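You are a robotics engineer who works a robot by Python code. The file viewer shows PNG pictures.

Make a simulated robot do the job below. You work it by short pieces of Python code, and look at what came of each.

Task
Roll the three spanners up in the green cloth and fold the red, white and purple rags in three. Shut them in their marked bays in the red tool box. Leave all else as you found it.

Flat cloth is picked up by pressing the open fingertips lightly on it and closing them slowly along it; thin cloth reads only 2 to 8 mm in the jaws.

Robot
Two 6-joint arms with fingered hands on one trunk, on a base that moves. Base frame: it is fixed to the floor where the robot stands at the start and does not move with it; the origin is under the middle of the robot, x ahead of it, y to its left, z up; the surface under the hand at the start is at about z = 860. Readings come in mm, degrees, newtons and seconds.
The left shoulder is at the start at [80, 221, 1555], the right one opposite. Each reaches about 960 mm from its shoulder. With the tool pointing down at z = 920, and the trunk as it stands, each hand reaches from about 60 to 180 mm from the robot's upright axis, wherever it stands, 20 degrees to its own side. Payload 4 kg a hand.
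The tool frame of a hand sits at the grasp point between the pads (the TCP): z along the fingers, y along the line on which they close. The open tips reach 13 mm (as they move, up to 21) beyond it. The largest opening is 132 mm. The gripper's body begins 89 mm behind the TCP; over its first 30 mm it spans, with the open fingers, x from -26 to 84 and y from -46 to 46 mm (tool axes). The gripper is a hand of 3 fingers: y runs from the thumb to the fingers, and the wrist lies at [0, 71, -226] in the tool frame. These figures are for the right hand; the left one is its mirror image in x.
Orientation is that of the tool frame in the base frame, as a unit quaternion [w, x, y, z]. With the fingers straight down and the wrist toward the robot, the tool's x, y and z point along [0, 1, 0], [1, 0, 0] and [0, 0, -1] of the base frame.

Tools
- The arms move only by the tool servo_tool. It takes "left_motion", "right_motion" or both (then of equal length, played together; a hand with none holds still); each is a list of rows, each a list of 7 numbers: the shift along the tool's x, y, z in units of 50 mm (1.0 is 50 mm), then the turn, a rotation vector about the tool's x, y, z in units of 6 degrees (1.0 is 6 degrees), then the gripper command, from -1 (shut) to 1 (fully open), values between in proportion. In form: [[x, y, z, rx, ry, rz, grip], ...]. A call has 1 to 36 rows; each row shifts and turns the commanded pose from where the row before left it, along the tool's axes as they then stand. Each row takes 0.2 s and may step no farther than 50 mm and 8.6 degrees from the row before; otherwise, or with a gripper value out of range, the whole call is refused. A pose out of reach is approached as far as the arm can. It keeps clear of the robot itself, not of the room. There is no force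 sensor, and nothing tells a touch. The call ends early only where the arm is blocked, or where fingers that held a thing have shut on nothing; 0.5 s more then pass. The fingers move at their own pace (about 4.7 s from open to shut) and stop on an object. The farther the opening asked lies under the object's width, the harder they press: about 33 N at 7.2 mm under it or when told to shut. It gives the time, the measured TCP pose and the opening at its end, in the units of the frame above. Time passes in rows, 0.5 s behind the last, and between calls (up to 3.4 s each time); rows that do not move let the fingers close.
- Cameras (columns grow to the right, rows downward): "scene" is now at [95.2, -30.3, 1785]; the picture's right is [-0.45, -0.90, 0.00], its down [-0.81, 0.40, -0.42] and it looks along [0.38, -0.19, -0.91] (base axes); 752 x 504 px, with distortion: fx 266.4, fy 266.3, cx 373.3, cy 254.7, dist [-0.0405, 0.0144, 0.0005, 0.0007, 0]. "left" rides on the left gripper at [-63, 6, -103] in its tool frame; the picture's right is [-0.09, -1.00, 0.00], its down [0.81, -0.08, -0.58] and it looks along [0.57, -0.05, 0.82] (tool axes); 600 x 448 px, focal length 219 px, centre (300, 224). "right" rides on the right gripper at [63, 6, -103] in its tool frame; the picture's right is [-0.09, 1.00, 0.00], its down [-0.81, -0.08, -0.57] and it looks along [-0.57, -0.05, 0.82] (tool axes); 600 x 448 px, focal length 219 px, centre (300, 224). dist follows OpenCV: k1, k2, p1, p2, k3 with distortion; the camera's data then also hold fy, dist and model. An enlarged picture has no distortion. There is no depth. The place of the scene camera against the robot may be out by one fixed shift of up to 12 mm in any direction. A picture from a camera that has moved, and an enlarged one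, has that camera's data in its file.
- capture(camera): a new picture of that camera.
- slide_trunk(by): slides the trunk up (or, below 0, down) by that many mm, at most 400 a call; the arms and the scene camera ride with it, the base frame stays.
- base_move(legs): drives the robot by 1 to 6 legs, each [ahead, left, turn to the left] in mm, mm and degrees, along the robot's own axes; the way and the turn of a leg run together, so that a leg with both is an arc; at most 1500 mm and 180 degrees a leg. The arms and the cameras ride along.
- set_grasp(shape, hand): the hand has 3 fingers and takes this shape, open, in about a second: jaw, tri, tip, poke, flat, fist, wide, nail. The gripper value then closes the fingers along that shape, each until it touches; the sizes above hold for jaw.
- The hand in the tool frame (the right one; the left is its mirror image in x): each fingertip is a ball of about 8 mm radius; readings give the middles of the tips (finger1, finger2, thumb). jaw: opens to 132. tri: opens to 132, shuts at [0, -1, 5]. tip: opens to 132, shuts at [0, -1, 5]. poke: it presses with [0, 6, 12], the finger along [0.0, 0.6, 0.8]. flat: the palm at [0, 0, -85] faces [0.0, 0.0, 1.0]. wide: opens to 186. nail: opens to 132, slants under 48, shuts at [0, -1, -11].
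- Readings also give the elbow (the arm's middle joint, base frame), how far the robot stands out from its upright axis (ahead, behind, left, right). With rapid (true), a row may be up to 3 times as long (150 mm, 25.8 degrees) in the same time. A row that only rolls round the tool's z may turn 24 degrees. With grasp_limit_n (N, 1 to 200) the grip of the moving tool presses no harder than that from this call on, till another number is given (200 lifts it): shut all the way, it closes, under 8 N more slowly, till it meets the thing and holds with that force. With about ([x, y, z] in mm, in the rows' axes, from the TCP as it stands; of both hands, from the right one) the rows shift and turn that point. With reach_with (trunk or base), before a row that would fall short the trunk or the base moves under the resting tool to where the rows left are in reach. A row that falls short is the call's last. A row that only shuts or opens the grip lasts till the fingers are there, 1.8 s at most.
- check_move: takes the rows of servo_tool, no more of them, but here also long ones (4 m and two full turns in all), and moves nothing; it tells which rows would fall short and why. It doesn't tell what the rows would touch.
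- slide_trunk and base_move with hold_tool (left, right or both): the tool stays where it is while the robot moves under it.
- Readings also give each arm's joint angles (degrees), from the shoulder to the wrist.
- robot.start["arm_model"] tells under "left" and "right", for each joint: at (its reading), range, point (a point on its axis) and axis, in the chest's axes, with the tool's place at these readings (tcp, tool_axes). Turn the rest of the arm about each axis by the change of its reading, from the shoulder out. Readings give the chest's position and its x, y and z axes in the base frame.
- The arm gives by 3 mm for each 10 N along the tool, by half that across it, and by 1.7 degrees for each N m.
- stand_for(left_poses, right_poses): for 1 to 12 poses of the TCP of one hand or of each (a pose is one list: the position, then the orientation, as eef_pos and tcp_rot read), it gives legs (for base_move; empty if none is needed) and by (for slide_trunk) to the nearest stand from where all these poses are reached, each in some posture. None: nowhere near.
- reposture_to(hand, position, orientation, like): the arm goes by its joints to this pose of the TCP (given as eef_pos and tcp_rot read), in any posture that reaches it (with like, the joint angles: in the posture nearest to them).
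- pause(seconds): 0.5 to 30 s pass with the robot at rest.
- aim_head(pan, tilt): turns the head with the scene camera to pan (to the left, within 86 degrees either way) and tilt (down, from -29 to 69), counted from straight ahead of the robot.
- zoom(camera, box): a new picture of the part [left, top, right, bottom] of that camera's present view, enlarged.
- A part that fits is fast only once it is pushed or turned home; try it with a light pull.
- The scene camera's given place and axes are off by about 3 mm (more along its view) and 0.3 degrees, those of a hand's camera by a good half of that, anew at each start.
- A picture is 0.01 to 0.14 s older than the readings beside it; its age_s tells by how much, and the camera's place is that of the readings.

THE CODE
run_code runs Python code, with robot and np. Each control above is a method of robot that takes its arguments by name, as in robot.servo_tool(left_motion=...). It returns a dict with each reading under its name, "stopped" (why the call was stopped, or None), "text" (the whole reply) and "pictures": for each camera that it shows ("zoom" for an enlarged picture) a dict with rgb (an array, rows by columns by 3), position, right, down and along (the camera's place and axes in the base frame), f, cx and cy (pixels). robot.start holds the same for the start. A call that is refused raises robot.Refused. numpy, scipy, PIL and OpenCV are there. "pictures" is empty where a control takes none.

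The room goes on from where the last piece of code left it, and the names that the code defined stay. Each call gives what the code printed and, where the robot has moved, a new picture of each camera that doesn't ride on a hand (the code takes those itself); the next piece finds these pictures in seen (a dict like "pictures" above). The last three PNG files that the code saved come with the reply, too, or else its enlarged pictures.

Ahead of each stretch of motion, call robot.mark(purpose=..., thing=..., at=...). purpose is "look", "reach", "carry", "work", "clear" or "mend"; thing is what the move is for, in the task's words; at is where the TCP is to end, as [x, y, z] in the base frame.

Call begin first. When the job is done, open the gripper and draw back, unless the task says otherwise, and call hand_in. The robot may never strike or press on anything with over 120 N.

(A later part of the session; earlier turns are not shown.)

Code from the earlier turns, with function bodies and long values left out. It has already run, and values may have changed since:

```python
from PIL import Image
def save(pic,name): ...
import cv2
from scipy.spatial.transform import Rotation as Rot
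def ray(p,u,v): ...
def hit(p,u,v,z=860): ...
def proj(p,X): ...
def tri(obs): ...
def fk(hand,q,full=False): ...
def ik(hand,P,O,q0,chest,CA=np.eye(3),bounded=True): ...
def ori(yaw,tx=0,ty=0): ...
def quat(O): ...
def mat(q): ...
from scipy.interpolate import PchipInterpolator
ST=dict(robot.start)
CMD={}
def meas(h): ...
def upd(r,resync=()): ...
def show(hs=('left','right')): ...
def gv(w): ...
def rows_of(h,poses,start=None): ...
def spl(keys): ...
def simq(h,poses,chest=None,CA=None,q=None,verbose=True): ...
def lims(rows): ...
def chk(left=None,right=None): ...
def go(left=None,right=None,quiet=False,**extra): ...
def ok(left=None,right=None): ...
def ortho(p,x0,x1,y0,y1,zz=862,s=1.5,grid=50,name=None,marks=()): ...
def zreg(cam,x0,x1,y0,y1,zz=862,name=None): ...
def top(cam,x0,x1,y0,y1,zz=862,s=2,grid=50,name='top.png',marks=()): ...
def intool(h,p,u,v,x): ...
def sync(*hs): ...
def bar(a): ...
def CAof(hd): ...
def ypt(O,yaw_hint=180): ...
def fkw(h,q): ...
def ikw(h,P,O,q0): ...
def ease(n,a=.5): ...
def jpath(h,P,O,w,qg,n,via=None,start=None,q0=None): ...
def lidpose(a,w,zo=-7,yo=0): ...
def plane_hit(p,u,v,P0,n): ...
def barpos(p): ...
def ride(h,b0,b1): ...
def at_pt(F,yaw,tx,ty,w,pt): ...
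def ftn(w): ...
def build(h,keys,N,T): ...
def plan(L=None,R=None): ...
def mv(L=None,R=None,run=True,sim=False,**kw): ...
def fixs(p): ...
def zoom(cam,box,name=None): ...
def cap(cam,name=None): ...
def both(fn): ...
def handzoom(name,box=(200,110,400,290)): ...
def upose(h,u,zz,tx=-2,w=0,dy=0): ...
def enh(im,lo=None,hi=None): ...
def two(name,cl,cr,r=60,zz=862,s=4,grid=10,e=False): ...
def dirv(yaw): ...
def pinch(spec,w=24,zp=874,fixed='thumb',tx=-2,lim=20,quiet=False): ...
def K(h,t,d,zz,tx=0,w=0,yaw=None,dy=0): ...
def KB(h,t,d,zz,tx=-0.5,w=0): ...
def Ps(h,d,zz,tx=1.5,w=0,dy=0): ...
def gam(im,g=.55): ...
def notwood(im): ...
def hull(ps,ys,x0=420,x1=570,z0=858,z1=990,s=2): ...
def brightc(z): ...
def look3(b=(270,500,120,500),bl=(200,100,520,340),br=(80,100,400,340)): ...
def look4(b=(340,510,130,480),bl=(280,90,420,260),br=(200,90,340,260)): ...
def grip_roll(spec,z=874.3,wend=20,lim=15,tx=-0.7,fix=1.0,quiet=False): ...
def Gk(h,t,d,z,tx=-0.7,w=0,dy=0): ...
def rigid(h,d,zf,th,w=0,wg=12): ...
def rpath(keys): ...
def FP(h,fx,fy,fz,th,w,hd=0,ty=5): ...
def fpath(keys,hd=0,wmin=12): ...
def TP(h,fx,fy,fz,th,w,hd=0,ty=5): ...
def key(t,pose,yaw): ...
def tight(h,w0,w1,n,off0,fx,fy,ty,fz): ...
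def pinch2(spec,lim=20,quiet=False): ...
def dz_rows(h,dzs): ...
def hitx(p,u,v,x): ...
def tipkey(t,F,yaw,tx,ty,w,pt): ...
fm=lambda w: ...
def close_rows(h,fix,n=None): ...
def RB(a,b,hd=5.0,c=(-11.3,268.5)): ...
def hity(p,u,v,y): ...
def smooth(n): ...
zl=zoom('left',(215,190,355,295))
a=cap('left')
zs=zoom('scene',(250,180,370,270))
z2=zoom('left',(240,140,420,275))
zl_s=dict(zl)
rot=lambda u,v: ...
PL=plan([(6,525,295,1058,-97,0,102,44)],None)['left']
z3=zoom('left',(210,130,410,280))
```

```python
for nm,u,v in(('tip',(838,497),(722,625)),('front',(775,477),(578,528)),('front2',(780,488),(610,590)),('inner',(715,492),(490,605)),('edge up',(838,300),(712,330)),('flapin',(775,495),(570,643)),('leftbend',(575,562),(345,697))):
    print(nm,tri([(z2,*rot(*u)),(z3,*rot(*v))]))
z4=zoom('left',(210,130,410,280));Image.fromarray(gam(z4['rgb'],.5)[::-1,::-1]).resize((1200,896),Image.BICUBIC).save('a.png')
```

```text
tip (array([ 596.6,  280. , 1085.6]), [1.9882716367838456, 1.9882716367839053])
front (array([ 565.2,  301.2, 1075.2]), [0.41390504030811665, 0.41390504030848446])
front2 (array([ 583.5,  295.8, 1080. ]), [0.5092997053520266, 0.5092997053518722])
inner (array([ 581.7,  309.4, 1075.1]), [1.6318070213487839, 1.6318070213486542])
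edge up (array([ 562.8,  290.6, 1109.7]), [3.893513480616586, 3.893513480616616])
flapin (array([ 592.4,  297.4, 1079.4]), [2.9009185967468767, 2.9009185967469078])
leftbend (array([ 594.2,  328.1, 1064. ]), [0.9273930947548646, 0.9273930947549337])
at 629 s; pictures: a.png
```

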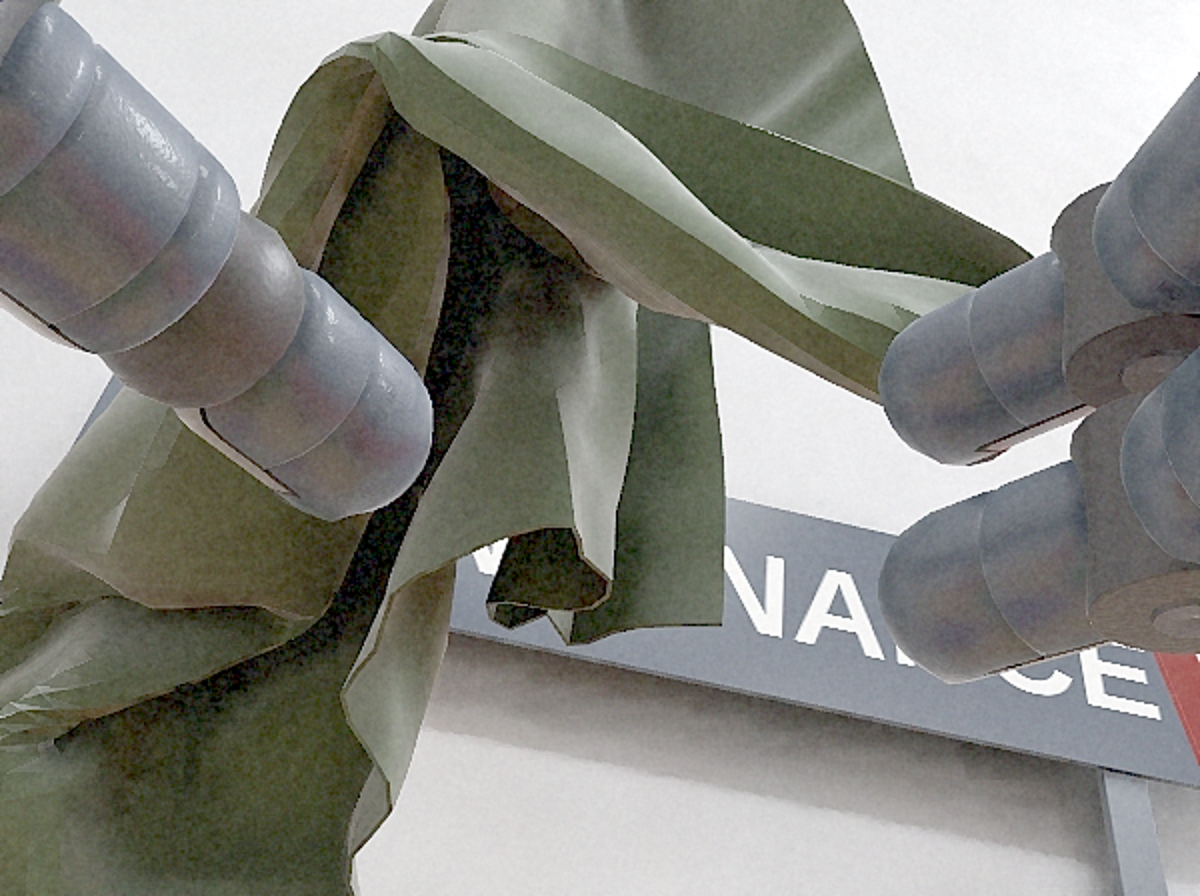

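```python
L=[(3,556,290,1068,-90,0,108,44),(6,584,294,1089,-87,0,109,44)]
if mv(L,None,run=False,sim=True): mv(L,None,quiet=True)
z4=zoom('left',(210,130,410,280));i1=gam(z4['rgb'],.5)[::-1,::-1]
P,O=CMD['left']
go([(P,O,w_) for w_ in(36,28,20,12,4,0,0,0,0)],grasp_limit_n=15)
z5=zoom('left',(180,100,440,295));i2=gam(z5['rgb'],.5)[::-1,::-1]
Image.fromarray(np.hstack([i1,i2])).save('a.png')
```

```text
left max err 0.0 max dq 10 qmin [ -49.2   10.2    0.    25.7 -104.3  -96.    43.6] qmax [ -45.9   24.1    0.    46.7 -103.7  -88.6   52.3]
ok 6
t 633.6 stopped None base [-11.3, 268.5, 5.0] chest [-7.8, 268.3, 1583.2]
left [ 584.1  294.1 1088.6] err [ 0.1  0.1 -0.4] rot err [-0.1  0.1  0. ] w 3.3 q [-46.2, 22.4, 0.0, 30.9, -104.0, -95.3, 49.2] tips [[-12.5, 3.4, 3.0], [11.1, 5.7, 4.0], [0.0, -5.0, 1.2]]
at 634 s; pictures: scene, a.png
```

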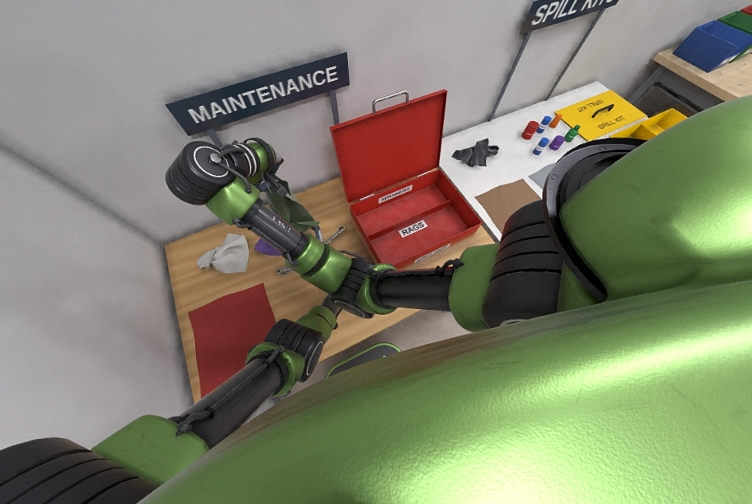

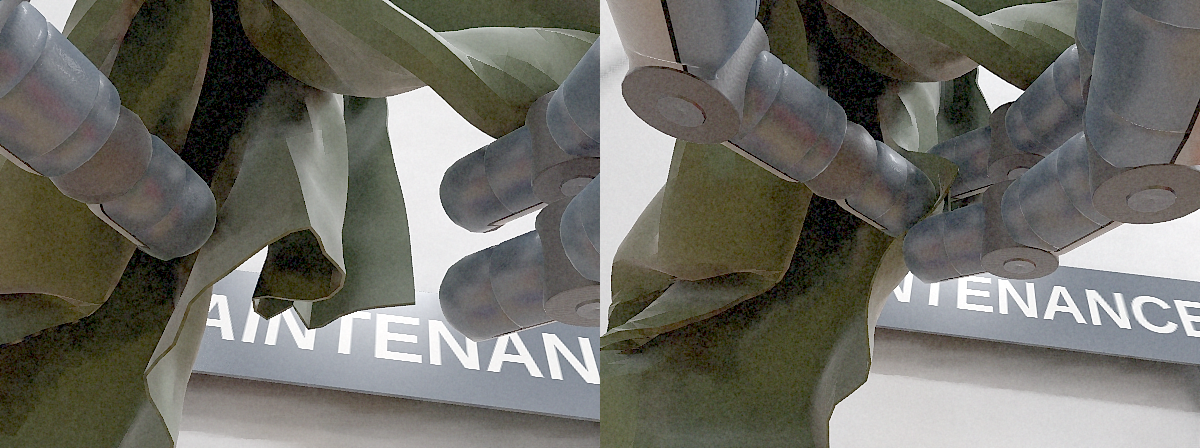

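```python
print(ST['left_elbow'],ST['right_elbow'])
P0,Or0=CMD['right']
def tiltroll(O0_,hd,tilt,roll):
    z0=O0_[:,2];z1=np.array([np.sin(np.radians(tilt))*np.cos(np.radians(hd)),np.sin(np.radians(tilt))*np.sin(np.radians(hd)),-np.cos(np.radians(tilt))])
    ax=np.cross(z0,z1);n=np.linalg.norm(ax);R1=Rot.from_rotvec(ax/n*np.arctan2(n,z0@z1)).as_matrix() if n>1e-9 else np.eye(3)
    return R1@O0_@Rot.from_rotvec([0,0,np.radians(roll)]).as_matrix()
print(Or0[:,2])
for hd,tl in((20,55),(30,70)):
    print(hd,tl);q=simq('right',[(np.array([575,350,1325]),tiltroll(Or0,hd*min(1,(i+1)/3),28+(tl-28)*min(1,(i+1)/3),r_),0) for i,r_ in enumerate(range(0,271,30))])
```

```text
[183.0, 378.0, 1251.0] [246.0, 210.0, 1279.0]
[ 0.5 -0.  -0.9]
20 55
1 [ 575  350 1325] [ -41.4   27.4    0.   108.7  -64.7 -103.9  -96.6] e0 dq10
2 [ 575  350 1325] [ -40.1   26.1    0.   111.2  -58.8 -114.   -67.2] e3 dq29
3 [ 575  350 1325] [ -36.2   20.2    0.   117.9  -38.7 -114.   -34.3] e21 dq33
4 [ 575  350 1325] [ -32.    17.9    0.   119.9  -16.2 -114.    -2.8] e40 dq32
5 [ 575  350 1325] [ -27.5   18.8    0.   121.     7.2 -114.    28.5] e29 dq31
6 [ 575  350 1325] [ -23.2   20.8    0.   121.5   26.  -111.7   57.2] e0 dq29
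7 [ 575  350 1325] [-21.   15.5   0.  124.1  34.4 -92.2  79.2] e0 dq22
8 [ 575  350 1325] [-21.5   9.6   0.  126.   34.4 -69.6 100.3] e0 dq23
9 [ 575  350 1325] [-24.9   5.    0.  126.6  22.6 -47.5 128.8] e0 dq28
10 [ 575  350 1325] [-29.1   3.3   0.  126.1  -6.2 -35.6 173. ] e7 dq44
30 70
1 [ 575  350 1325] [-41.7  24.1   0.  111.7 -64.4 -99.8 -92.7] e0 dq14
2 [ 575  350 1325] [ -39.8   19.7    0.   117.3  -54.4 -105.5  -60. ] e0 dq33
3 [ 575  350 1325] [ -33.1   13.3    0.   124.3  -28.7 -102.6  -30.3] e0 dq30
4 [ 575  350 1325] [ -28.    15.     0.   124.8   -7.1 -109.7   -5.9] e0 dq24
5 [ 575  350 1325] [ -22.6   14.3    0.   124.9   15.9 -107.    19.8] e0 dq26
6 [ 575  350 1325] [-18.1  11.4   0.  124.5  35.1 -95.4  42. ] e0 dq22
7 [ 575  350 1325] [-15.7   7.    0.  123.8  49.2 -77.9  59.8] e0 dq18
8 [ 575  350 1325] [-16.1   2.3   0.  123.   58.7 -56.6  75.1] e0 dq21
9 [ 575  350 1325] [-19.5  -1.5   0.  122.2  62.5 -32.8  92.4] e0 dq24
10 [ 575  350 1325] [-25.1  -3.4   0.  121.7  30.3 -10.  143.9] e0 dq52
at 634 s; pictures: none, as the robot has not moved
```

```python
robot.mark(purpose='mend',thing='green cloth, opened between the hands',at=[565,375,1305])
N=15;ss=smooth(N);t_=np.arange(1,N+1)/N
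Pl,Ol=CMD['left']
PR=[];PL=[]
for s,t in zip(ss,t_):
    k=min(1,t/0.45);k=k*k*(3-2*k)
    PR.append((P0+(np.array([565,378,1305])-P0)*s,tiltroll(Or0,30*k,28+42*k,160*s),0))
PL=plan([(N,558,280,1090,-92,0,105,0)],None)['left']
print([round(float(np.linalg.norm(a[0]-b[0]))) for a,b in zip(PL,PR)],lims(rows_of('right',PR)))
simq('right',PR,verbose=False);simq('left',PL,verbose=False)
def chk(PL,PR):
    kw={}
    if PL: kw['left_motion']=rows_of('left',PL)
    if PR: kw['right_motion']=rows_of('right',PR)
    return robot.check_move(**kw)['text']
print(chk(PL,PR));print(np.round(rows_of('right',PR),2))
```

```text
[240, 239, 239, 238, 237, 236, 235, 235, 235, 235, 235, 235, 236, 236, 236] (np.float64(6.2), np.float64(16.93))
right max err 0.0 max dq 16 qmin [ -39.7    8.4    0.   109.3  -64.7 -110.  -102.9] qmax [-21.6  29.2   0.  125.6  37.3 -85.3  48.7]
left max err 0.0 max dq 2 qmin [ -48.8   12.4    0.    30.4 -104.2  -94.8   38.5] qmax [ -46.1   22.7    0.    49.6 -103.4  -89.1   49.2]
every row is in reach
left fingertips at the last pose, as now bent (base frame): [[564.0, 276.0, 1079.0], [559.0, 274.0, 1103.0], [559.0, 285.0, 1090.0]]
right fingertips at the last pose, as now bent (base frame): [[572.0, 382.0, 1317.0], [570.0, 369.0, 1297.0], [562.0, 381.0, 1303.0]]
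[[-0.   0.   0.  -0.2 -0.6  0.3 -1. ]
 [-0.   0.   0.  -0.  -1.1  0.9 -1. ]
 [-0.   0.1  0.  -0.5 -1.5  1.5 -1. ]
 [ 0.   0.1  0.  -1.  -1.4  1.9 -1. ]
 [ 0.   0.1  0.  -1.3 -0.9  2.3 -1. ]
 [ 0.1  0.1  0.1 -1.1 -0.3  2.6 -1. ]
 [ 0.1  0.1  0.1 -0.3 -0.   2.6 -1. ]
 [ 0.1  0.   0.1 -0.   0.   2.7 -1. ]
 [ 0.1 -0.   0.1 -0.   0.   2.6 -1. ]
 [ 0.1 -0.   0.1  0.   0.   2.5 -1. ]
 [ 0.1 -0.1  0.1 -0.   0.   2.2 -1. ]
 [ 0.1 -0.1  0.1  0.  -0.   1.9 -1. ]
 [ 0.  -0.1  0.  -0.  -0.   1.5 -1. ]
 [ 0.  -0.   0.   0.   0.   1.  -1. ]
 [ 0.  -0.   0.   0.   0.   0.3 -1. ]]
at 634 s; pictures: scene
```

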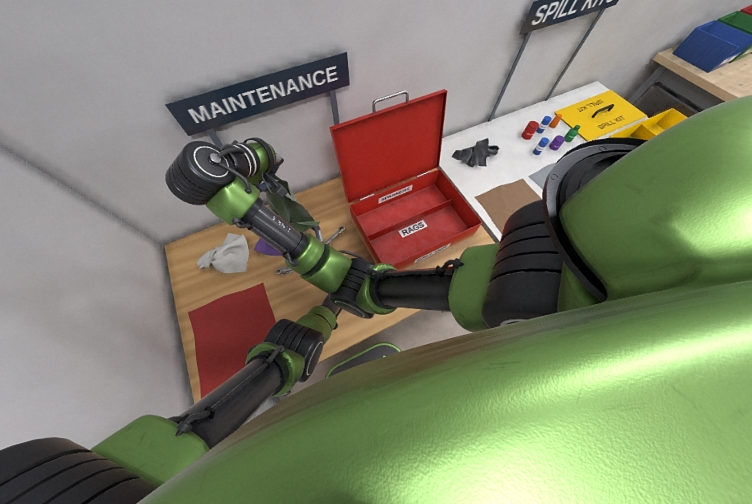

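```python
go(PL,PR,rapid=True)
a=cap('left');b=cap('right');Image.fromarray(np.hstack([gam(a['rgb'],.6)[::-1,::-1],gam(b['rgb'],.7)])).save('h.png')
zs=zoom('scene',(210,150,390,300));Image.fromarray(gam(zs['rgb'],.6)).save('z.png')
```

```text
t 638.0 stopped None base [-11.3, 268.5, 5.0] chest [-8.5, 267.8, 1583.2]
left [ 558.3  280.  1089.8] err [ 0.3  0.  -0.2] rot err [-0.1 -0.1  0.2] w 2.5 q [-49.1, 12.0, 0.0, 50.3, -103.3, -89.5, 38.4] tips [[-12.3, 3.8, 4.7], [11.1, 5.7, 4.0], [0.0, -5.0, 1.2]]
right [ 565.1  378.5 1305.5] err [0.1 0.5 0.5] rot err [0.3 0.  0. ] w 5.3 q [-21.9, 8.1, 0.0, 123.0, 37.3, -85.2, 49.0] tips [[11.8, 7.5, 2.8], [-11.8, 6.0, 3.8], [0.4, -4.5, -0.4]]
at 638 s; pictures: scene, h.png, z.png
```

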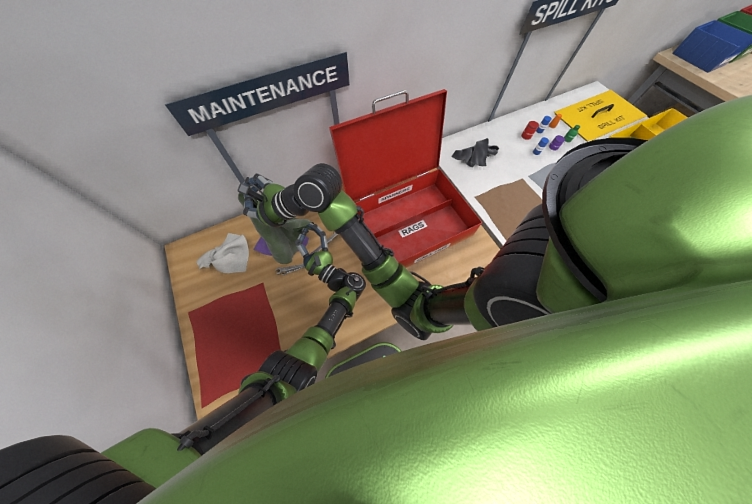

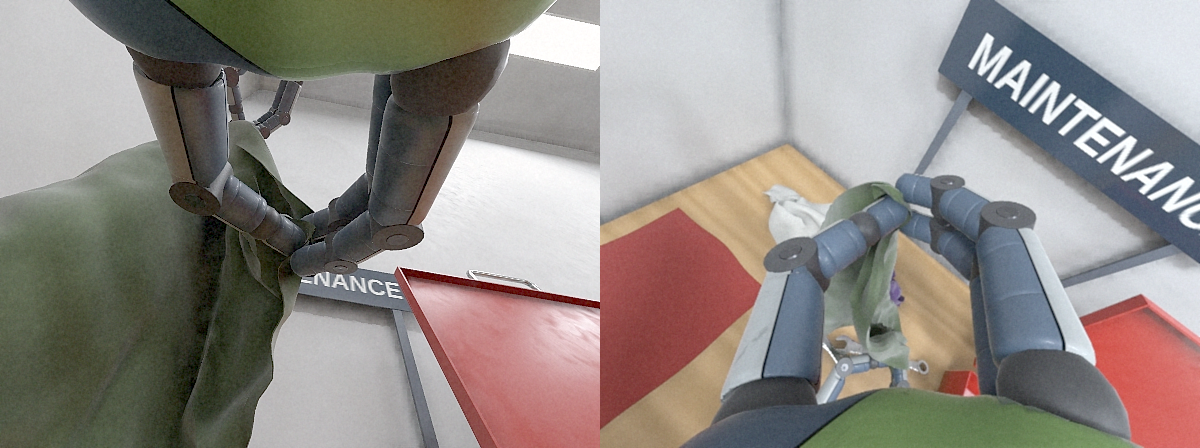

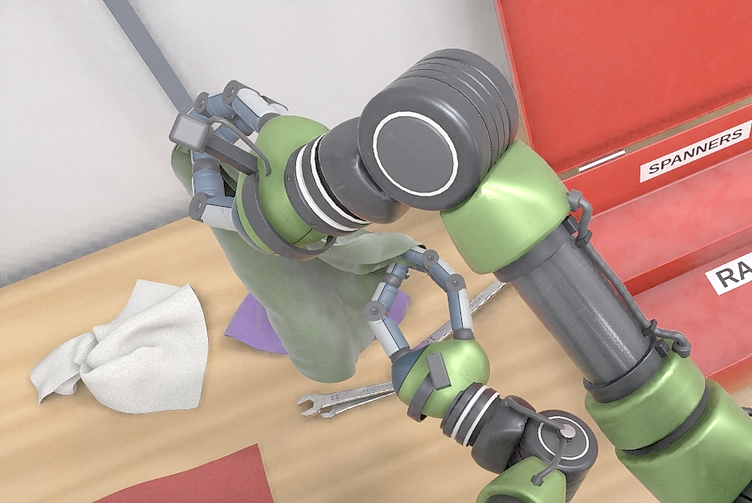

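```python
a=cap('left');b=zoom('right',(180,160,420,400));Image.fromarray(np.hstack([gam(a['rgb'],.5)[::-1,::-1],cv2.resize(gam(b['rgb'],.7),(448,448))])).save('h.png')
zs=zoom('scene',(240,195,340,275));Image.fromarray(gam(zs['rgb'],.6)).save('z.png')
P1,Or1=CMD['right'];print(Or1)
for yw in(-140,-145):
    for p_,tx in(((300,190,1140),0),((505,200,885),0),((400,195,1020),0)):
        simq('right',[(np.array(p_),ori(yw,tx),0)],q=[-25,0,0,120,0,-60,160])
```

```text
[[ 0.   0.6  0.8]
 [ 0.6 -0.7  0.5]
 [ 0.8  0.4 -0.3]]
1 [ 300  190 1140] [-24.2 -26.4   0.  145.8   7.1 -80.  170.4] e0 dq26
1 [505 200 885] [-10.3   1.7   0.   77.8  22.6 -44.5 144. ] e0 dq42
1 [ 400  195 1020] [-15.  -15.8   0.  117.6  14.2 -64.3 158.2] e0 dq16
1 [ 300  190 1140] [-23.2 -26.8   0.  145.9   6.  -79.2 173. ] e7 dq27
1 [505 200 885] [-11.1   1.3   0.   78.2  17.9 -42.6 151.9] e0 dq42
1 [ 400  195 1020] [-16.2 -16.1   0.  117.8   9.9 -63.  164.8] e0 dq16
at 642 s; pictures: h.png, z.png
```

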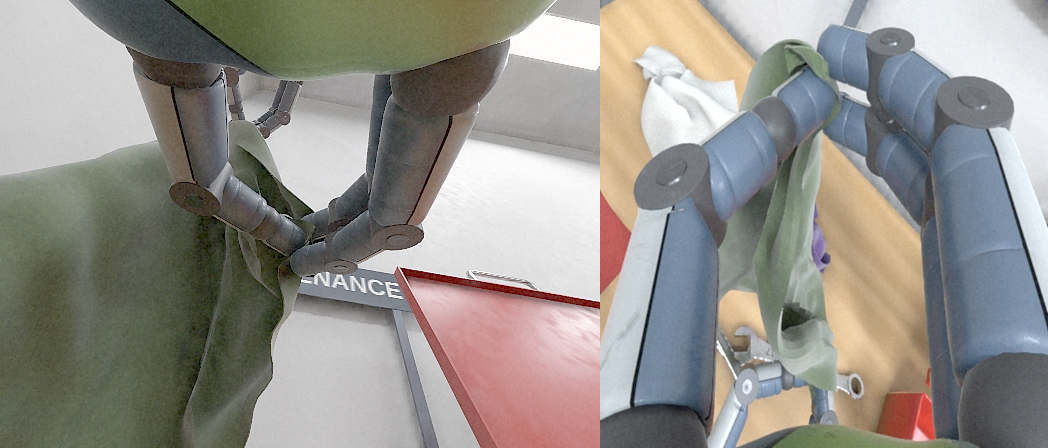

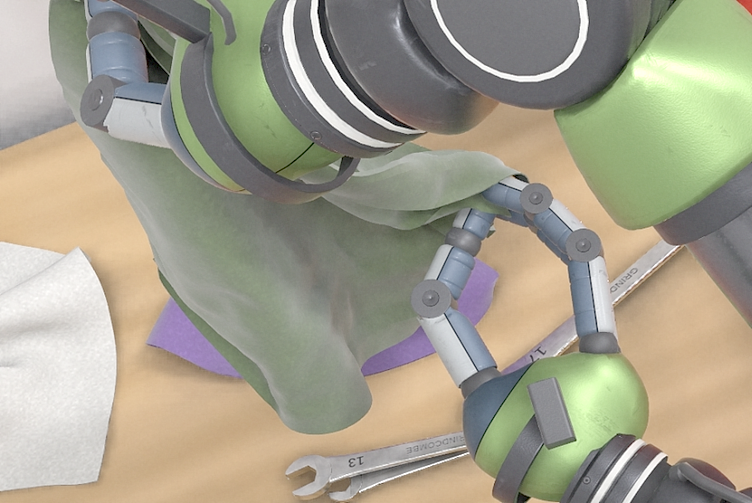

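```python
robot.mark(purpose='mend',thing='green cloth, opened between the hands',at=[470,432,1195])
N=22
KA=PchipInterpolator([0,8,15,22],np.array([[565,378,1305,30,70,160],[600,320,1292,22,58,200],[540,240,1255,10,36,235],[480,205,1215,0,16,254]],float),axis=0)
PR=[(v[:3],tiltroll(Or0,*v[3:]),0) for v in KA(np.arange(1,N+1))]
PL=plan([(8,452,310,1117,-108,0,88,0),(15,440,397,1135,-140,5,56,0),(22,470,432,1195,-162,10,22,0)],None)['left']
print(len(PL),[round(float(np.linalg.norm(a[0]-b[0]))) for a,b in zip(PL,PR)],lims(rows_of('right',PR)),ypt(PR[-1][1],-140))
simq('right',PR,verbose=False);simq('left',PL,verbose=False)
if len(PL)==N and ok(PL,PR):
    go(PL,PR)
    a=cap('left');b=cap('right');Image.fromarray(np.hstack([gam(a['rgb'],.6),gam(b['rgb'],.7)])).save('h.png')
    zs=zoom('scene',(210,170,410,320));Image.fromarray(gam(zs['rgb'],.6)).save('z.png')
```

```text
22 [233, 232, 231, 232, 232, 232, 232, 229, 225, 220, 216, 215, 216, 219, 221, 222, 223, 224, 225, 226, 227, 228] (np.float64(17.9), np.float64(6.56)) [-135.5   11.4   11.2]
right max err 0.0 max dq 7 qmin [-20.2  -1.4   0.  119.4  12.1 -83.4  51.7] qmax [-13.    9.5   0.  135.3  45.3 -69.2 155. ]
left max err 0.0 max dq 30 qmin [ -54.9  -29.3    0.    57.  -102.3  -88.6 -150.5] qmax [ -4.5   8.    0.  133.4   5.  -26.3  34.7]
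t 648.1 stopped None base [-11.3, 268.5, 5.0] chest [-8.9, 268.3, 1583.2]
left [ 470.3  431.8 1194.7] err [ 0.3 -0.2 -0.3] rot err [-0.2 -0.  -0. ] w 2.3 q [-8.5, -5.7, 0.0, 134.1, -1.9, -74.5, -150.4] tips [[-12.3, 4.3, 2.6], [11.1, 5.7, 4.0], [0.0, -5.0, 1.2]]
right [ 480.9  204.9 1214.6] err [ 0.9 -0.1 -0.4] rot err [ 0.2 -0.1  0.3] w 5.2 q [-14.4, -1.9, 0.0, 136.0, 12.4, -82.6, 154.8] tips [[11.8, 7.5, 2.8], [-11.8, 6.0, 3.8], [0.4, -4.5, -0.4]]
at 649 s; pictures: scene, h.png, z.png
```

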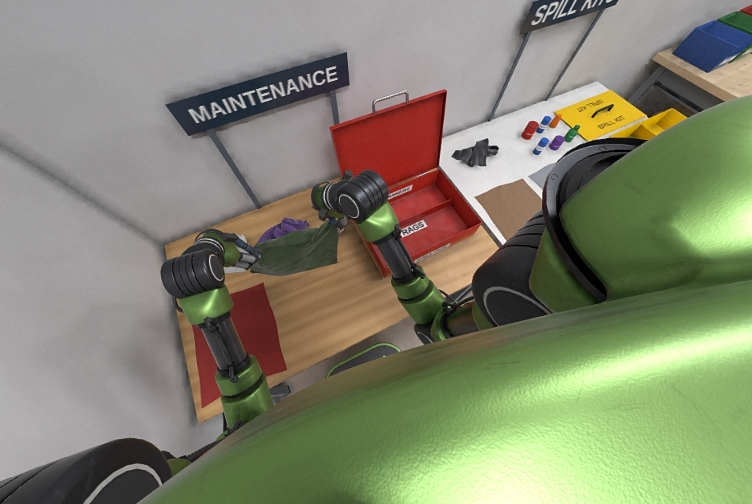

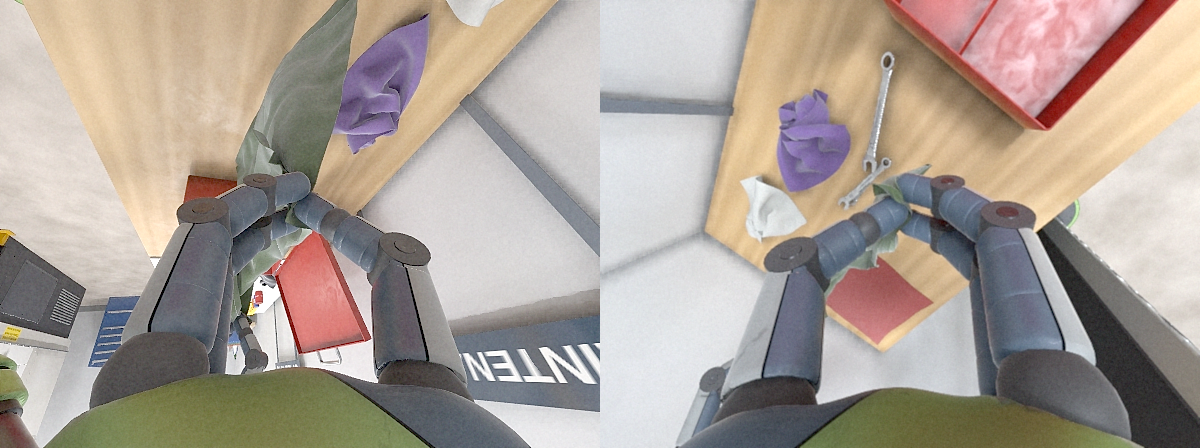

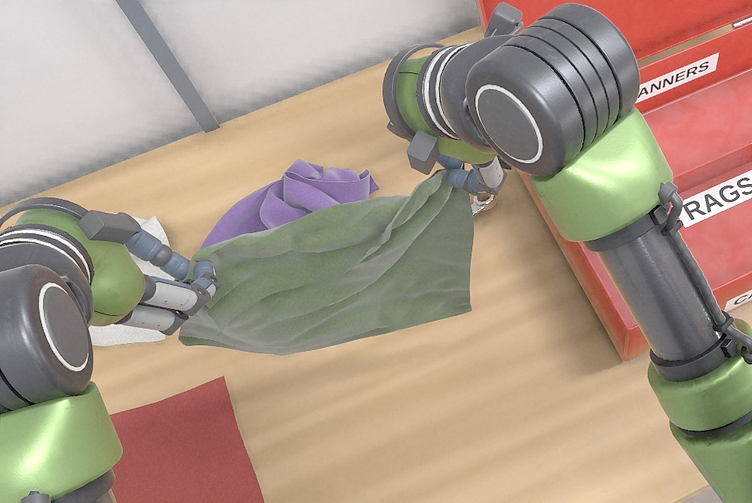

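```python
zs=zoom('scene',(240,205,355,282));Image.fromarray(gam(zs['rgb'],.7)).resize((1504,1008),Image.BICUBIC).save('z.png')
a=cap('left');b=zoom('right',(220,130,380,300));Image.fromarray(np.hstack([gam(a['rgb'],.6),cv2.resize(gam(b['rgb'],.7),(448,448))])).save('h.png')
```

```text
at 649 s; pictures: z.png, h.png
```

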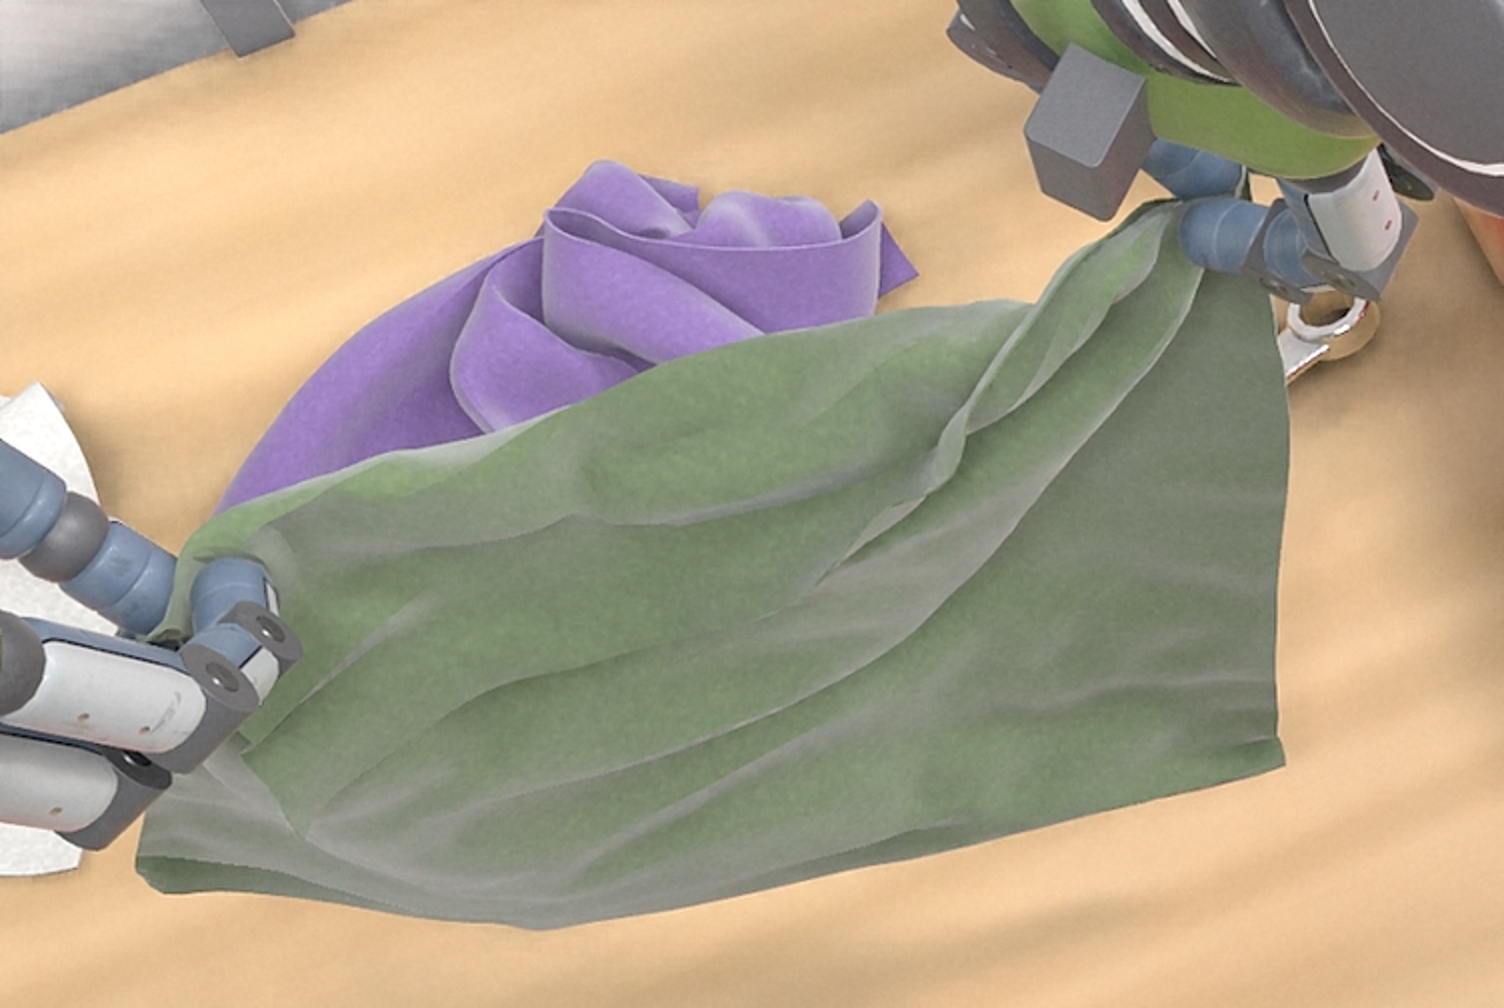

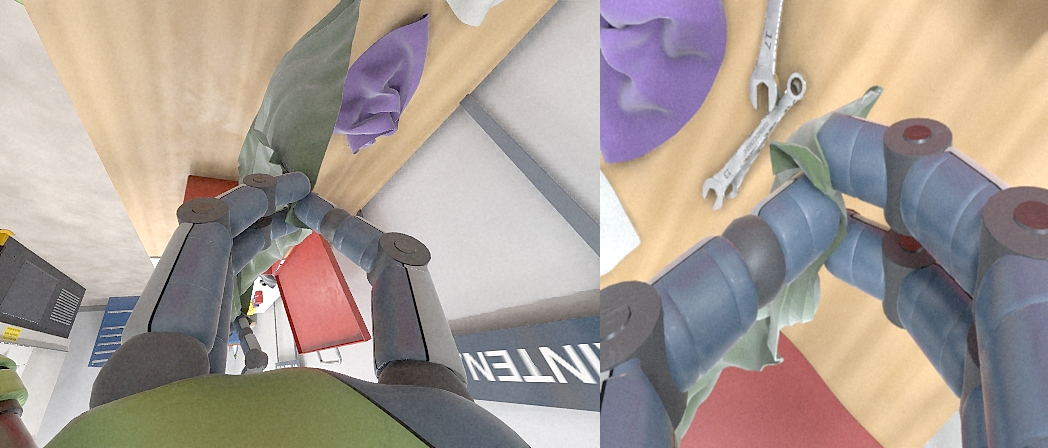

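```python
print(b['rgb'].shape);H_,W_=b['rgb'].shape[:2]
print('D',tri([(zs,1285/2,765/2),(b,(880-600)*W_/448,88*H_/448)]))
for nm,(u,v) in dict(D=(1285,765),mid=(545,928),C=(165,890),C2=(138,860),Btip=(305,840),topmid=(700,350)).items():
    print(nm,[hitx(zs,u/2,v/2,x) for x in(450,470,490)])
z6=zoom('left',(200,90,350,200));Image.fromarray(gam(z6['rgb'],.6)).save('h.png')
```

```text
(448, 600, 3)
D (array([474.7, 226.4, 931.3]), [1.3670902712409725, 1.3670902712410515])
D [array([450. , 226.4, 985.1]), array([470. , 225.3, 940.5]), array([490. , 224.3, 896. ])]
mid [array([ 450. ,  405.8, 1039.6]), array([470. , 414.5, 998. ]), array([490. , 423.1, 956.4])]
C [array([ 450. ,  463.5, 1119.9]), array([ 470. ,  475.2, 1082.6]), array([ 490. ,  486.9, 1045.3])]
C2 [array([ 450. ,  462.3, 1136.4]), array([ 470.,  474., 1100.]), array([ 490. ,  485.6, 1063.6])]
Btip [array([ 450. ,  432.8, 1120.8]), array([ 470. ,  442.8, 1083.6]), array([ 490. ,  452.9, 1046.3])]
topmid [array([ 450. ,  308. , 1253.5]), array([ 470. ,  311.4, 1223.4]), array([ 490. ,  314.8, 1193.3])]
at 649 s; pictures: h.png
```

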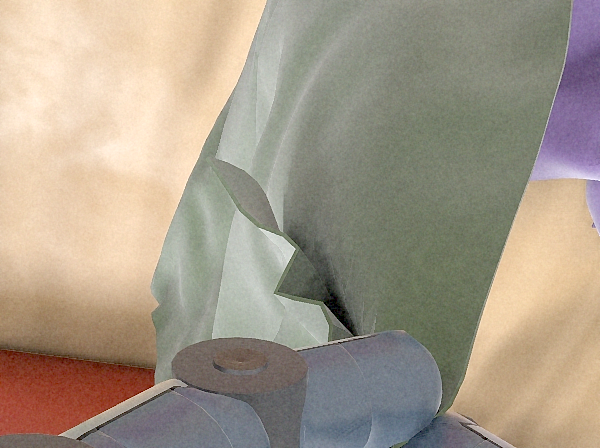

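```python
robot.mark(purpose='mend',thing='green cloth, laid flat',at=[*RB(512,-112),885])
b0=np.array(ST['robot x, y, heading']);upd(robot.base_move(legs=[[-110,0,0]]));b1=np.array(ST['robot x, y, heading'])
for h in('left','right'): ride(h,b0,b1)
show()
L=[(6,*RB(226,136),1105,-163,0,16,0)]
R=[(6,*RB(228,-108),1168,-134,0,6,0)]
if mv(L,R,run=False,sim=True): mv(L,R)
zs=zoom('scene',(230,230,410,365));Image.fromarray(gam(zs['rgb'],.7)).resize((1128,756),Image.BICUBIC).save('z.png')
a=cap('left');b=cap('right');Image.fromarray(np.hstack([gam(a['rgb'],.6),gam(b['rgb'],.7)])).save('h.png')
```

```text
t 651.5 stopped None base [-117.5, 256.5, 4.8] chest [-114.4, 259.2, 1583.2]
left [ 364.8  422.7 1193.2] err [ 0.4  4.4 -1.8] rot err [-0.   0.2  0.1] w 0.9 q [-8.7, -5.6, 0.0, 134.0, -2.1, -74.5, -150.4] tips [[-11.4, 4.5, 5.0], [11.1, 5.7, 4.0], [0.0, -5.0, 1.2]]
right [ 375.1  195.6 1213.6] err [ 1.5  4.3 -1.4] rot err [0.2 0.  0.5] w 5.2 q [-14.4, -1.9, 0.0, 136.0, 12.5, -82.6, 154.7] tips [[11.8, 7.5, 2.8], [-11.8, 6.0, 3.8], [0.4, -4.5, -0.4]]
left max err 0.0 max dq 4 qmin [ -12.7  -30.5    0.   135.3   -4.8  -74.3 -150.3] qmax [  -9.8   -9.1    0.   140.4   -2.8  -67.6 -149.3]
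right max err 0.0 max dq 3 qmin [-24.  -19.6   0.  137.9   6.4 -86.9 155.6] qmax [-14.9  -4.4   0.  146.5  11.7 -84.2 162.8]
ok 6
t 653.5 stopped None base [-117.7, 256.5, 4.8] chest [-119.6, 258.6, 1583.3]
left [ 199.3  427.  1105. ] err [-2.7  3.3  0. ] rot err [-0.1  0.2  0.3] w 0.9 q [-11.6, -30.9, 0.0, 140.7, -4.2, -67.6, -150.1] tips [[-11.4, 4.5, 5.0], [11.1, 5.7, 4.0], [0.0, -5.0, 1.2]]
right [ 224.   183.8 1167.8] err [-1.2  3.  -0.2] rot err [ 0.4 -0.1  0.8] w 5.2 q [-24.6, -19.7, 0.0, 146.5, 6.7, -86.7, 162.8] tips [[12.1, 6.6, 4.5], [-11.8, 6.0, 3.8], [0.4, -4.5, -0.4]]
at 654 s; pictures: scene, z.png, h.png
```

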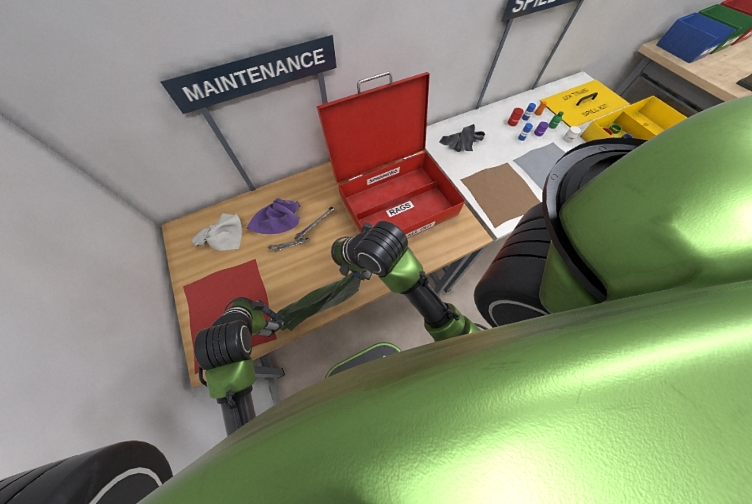

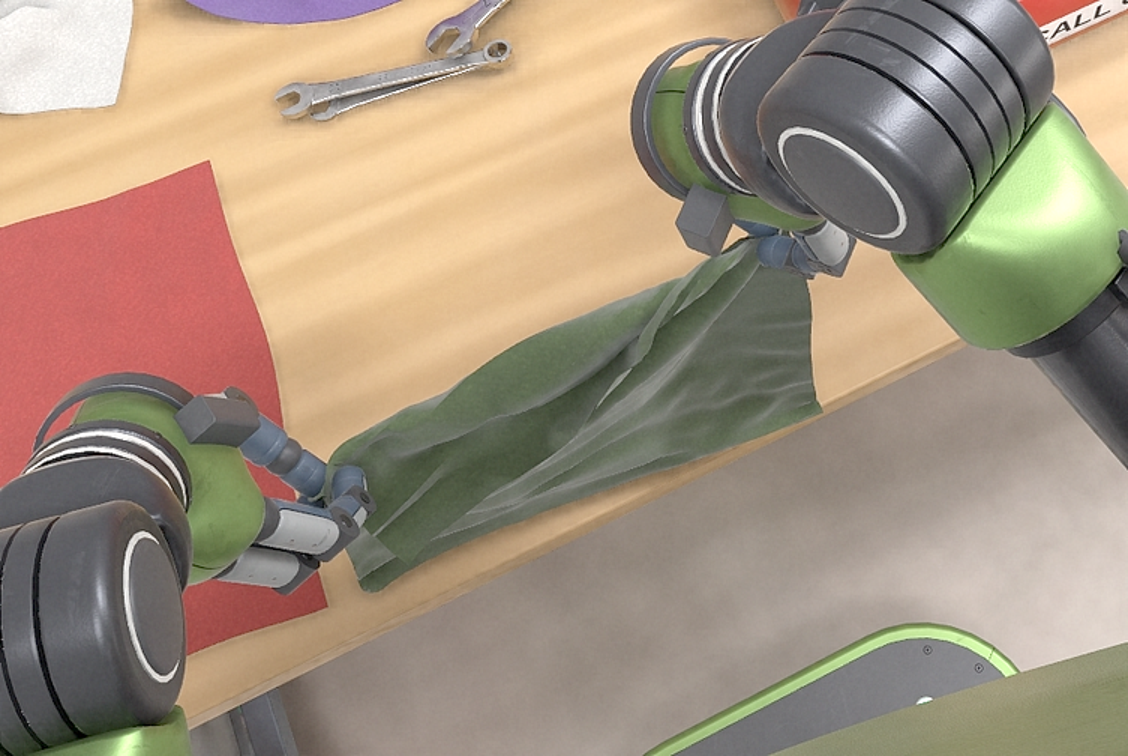

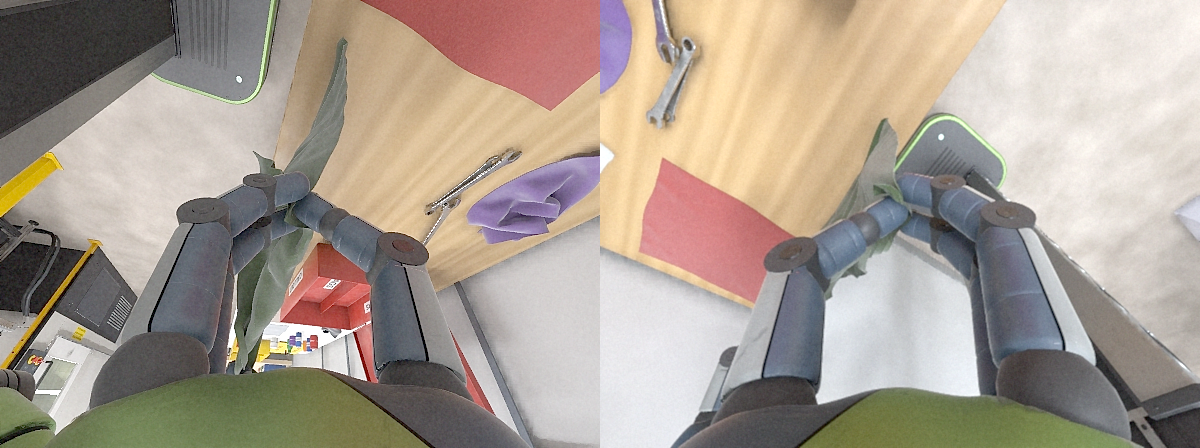

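```python
sync('left','right')
zs=zoom('scene',(230,230,410,365));a=cap('left');b=cap('right')
Image.fromarray(np.hstack([gam(a['rgb'],.6),gam(b['rgb'],.7)])).save('h.png');Image.fromarray(gam(zs['rgb'],.7)).resize((1128,756),Image.BICUBIC).save('z.png')
print('C',tri([(zs,367/1.5,590/1.5),(a,345,38)]),'D',tri([(zs,820/1.5,412/1.5),(b,285,118)]),'B',tri([(zs,412/1.5,560/1.5),(a,254,152)]))
```

```text
C (array([214.9, 472.8, 870.5]), [12.410623123585449, 12.41062312358543]) D (array([253.7, 179.2, 720.1]), [20.13022446619528, 20.13022446619524]) B (array([ 166.9,  406.4, 1039. ]), [0.45355038544981685, 0.4535503854497956])
at 657 s; pictures: h.png, z.png
```

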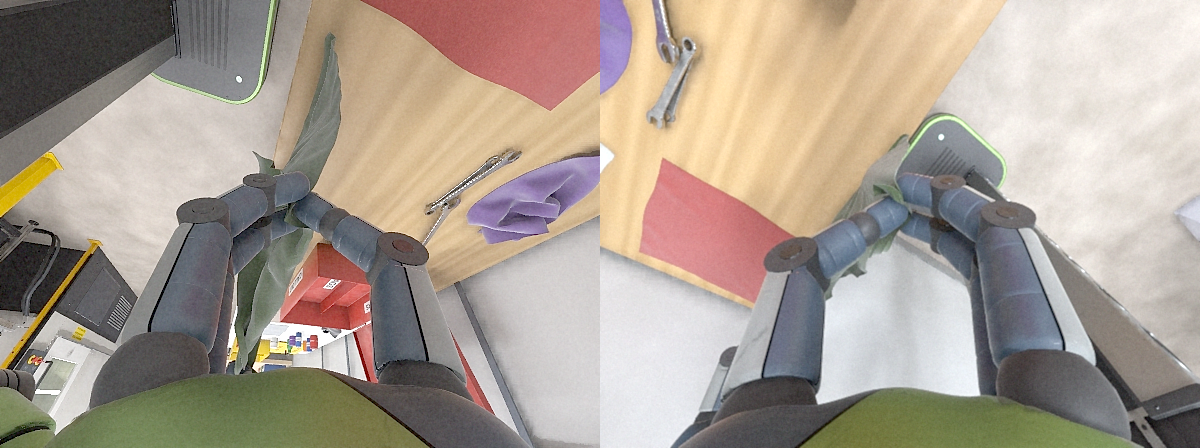

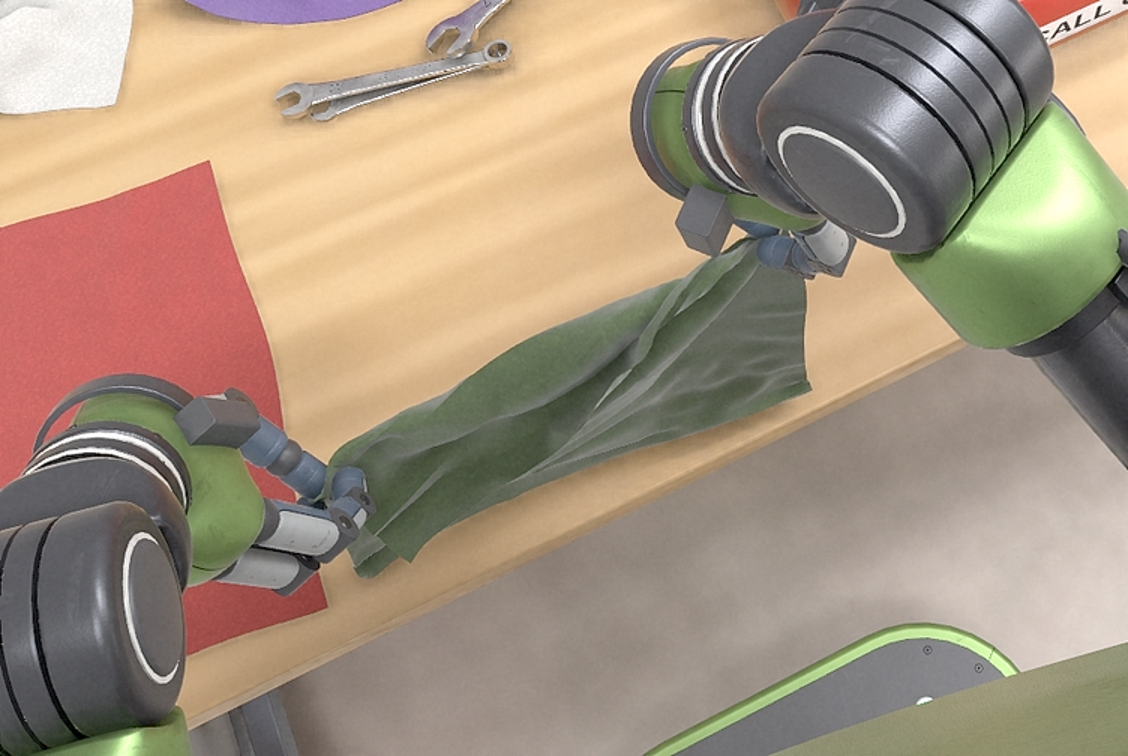

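```python
robot.mark(purpose='mend',thing='green cloth, laid flat',at=[*RB(514,-108),884])
L=[(2,*RB(228,139),1088,-163,0,15,0),(5,*RB(278,139),1056,-164,-1,13,0),(10,*RB(372,139),985,-167,-4,9,0),(15,*RB(440,139),912,-170,-7,5,0),(17,*RB(456,139),884,-171,-8,4,0)]
R=[(2,*RB(232,-105),1146,-134,0,6,0),(5,*RB(292,-105),1106,-136,-2,4,0),(10,*RB(408,-105),1014,-140,-8,2,0),(15,*RB(494,-105),920,-144,-14,0,0),(17,*RB(514,-105),884,-145,-16,0,0)]
if mv(L,R,run=False,sim=True): mv(L,R)
p=zreg('scene',180,680,130,560,865);Image.fromarray(gam(ortho(p,180,680,130,560,862,2,25),.7)).save('top.png')
a=cap('left');b=cap('right');Image.fromarray(np.hstack([gam(a['rgb'],.6),gam(b['rgb'],.7)])).save('h.png')
```

```text
left max err 0.0 max dq 6 qmin [ -12.4  -30.2    0.    62.6   -5.4  -66.7 -163.4] qmax [  -8.7   14.3    0.   138.8   -3.5  -45.2 -149.7]
right max err 1.4 max dq 26 qmin [-24.  -20.2   0.   12.1   6.6 -84.6 152.2] qmax [-11.8  44.1   0.  144.5  13.3 -33.9 162.3]
ok 17
t 661.9 stopped None base [-117.7, 256.5, 4.8] chest [-115.7, 259.1, 1583.2]
left [432.2 447.5 884.4] err [1.3 0.8 0.4] rot err [ 0.3 -0.3 -0.1] w 0.9 q [-8.8, 13.0, 0.0, 65.1, -5.3, -45.7, -163.4] tips [[-12.2, 3.8, 2.9], [11.1, 5.7, 4.0], [0.0, -5.0, 1.2]]
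right [511.2 206.7 883.9] err [ 1.3 -2.  -0.1] rot err [ 0.  -0.1 -0.1] w 5.2 q [-11.7, 37.4, 0.0, 26.2, 11.2, -40.9, 154.7] tips [[12.5, 8.0, 3.0], [-11.8, 6.0, 3.8], [0.4, -4.5, -0.4]]
at 662 s; pictures: scene, top.png, h.png
```

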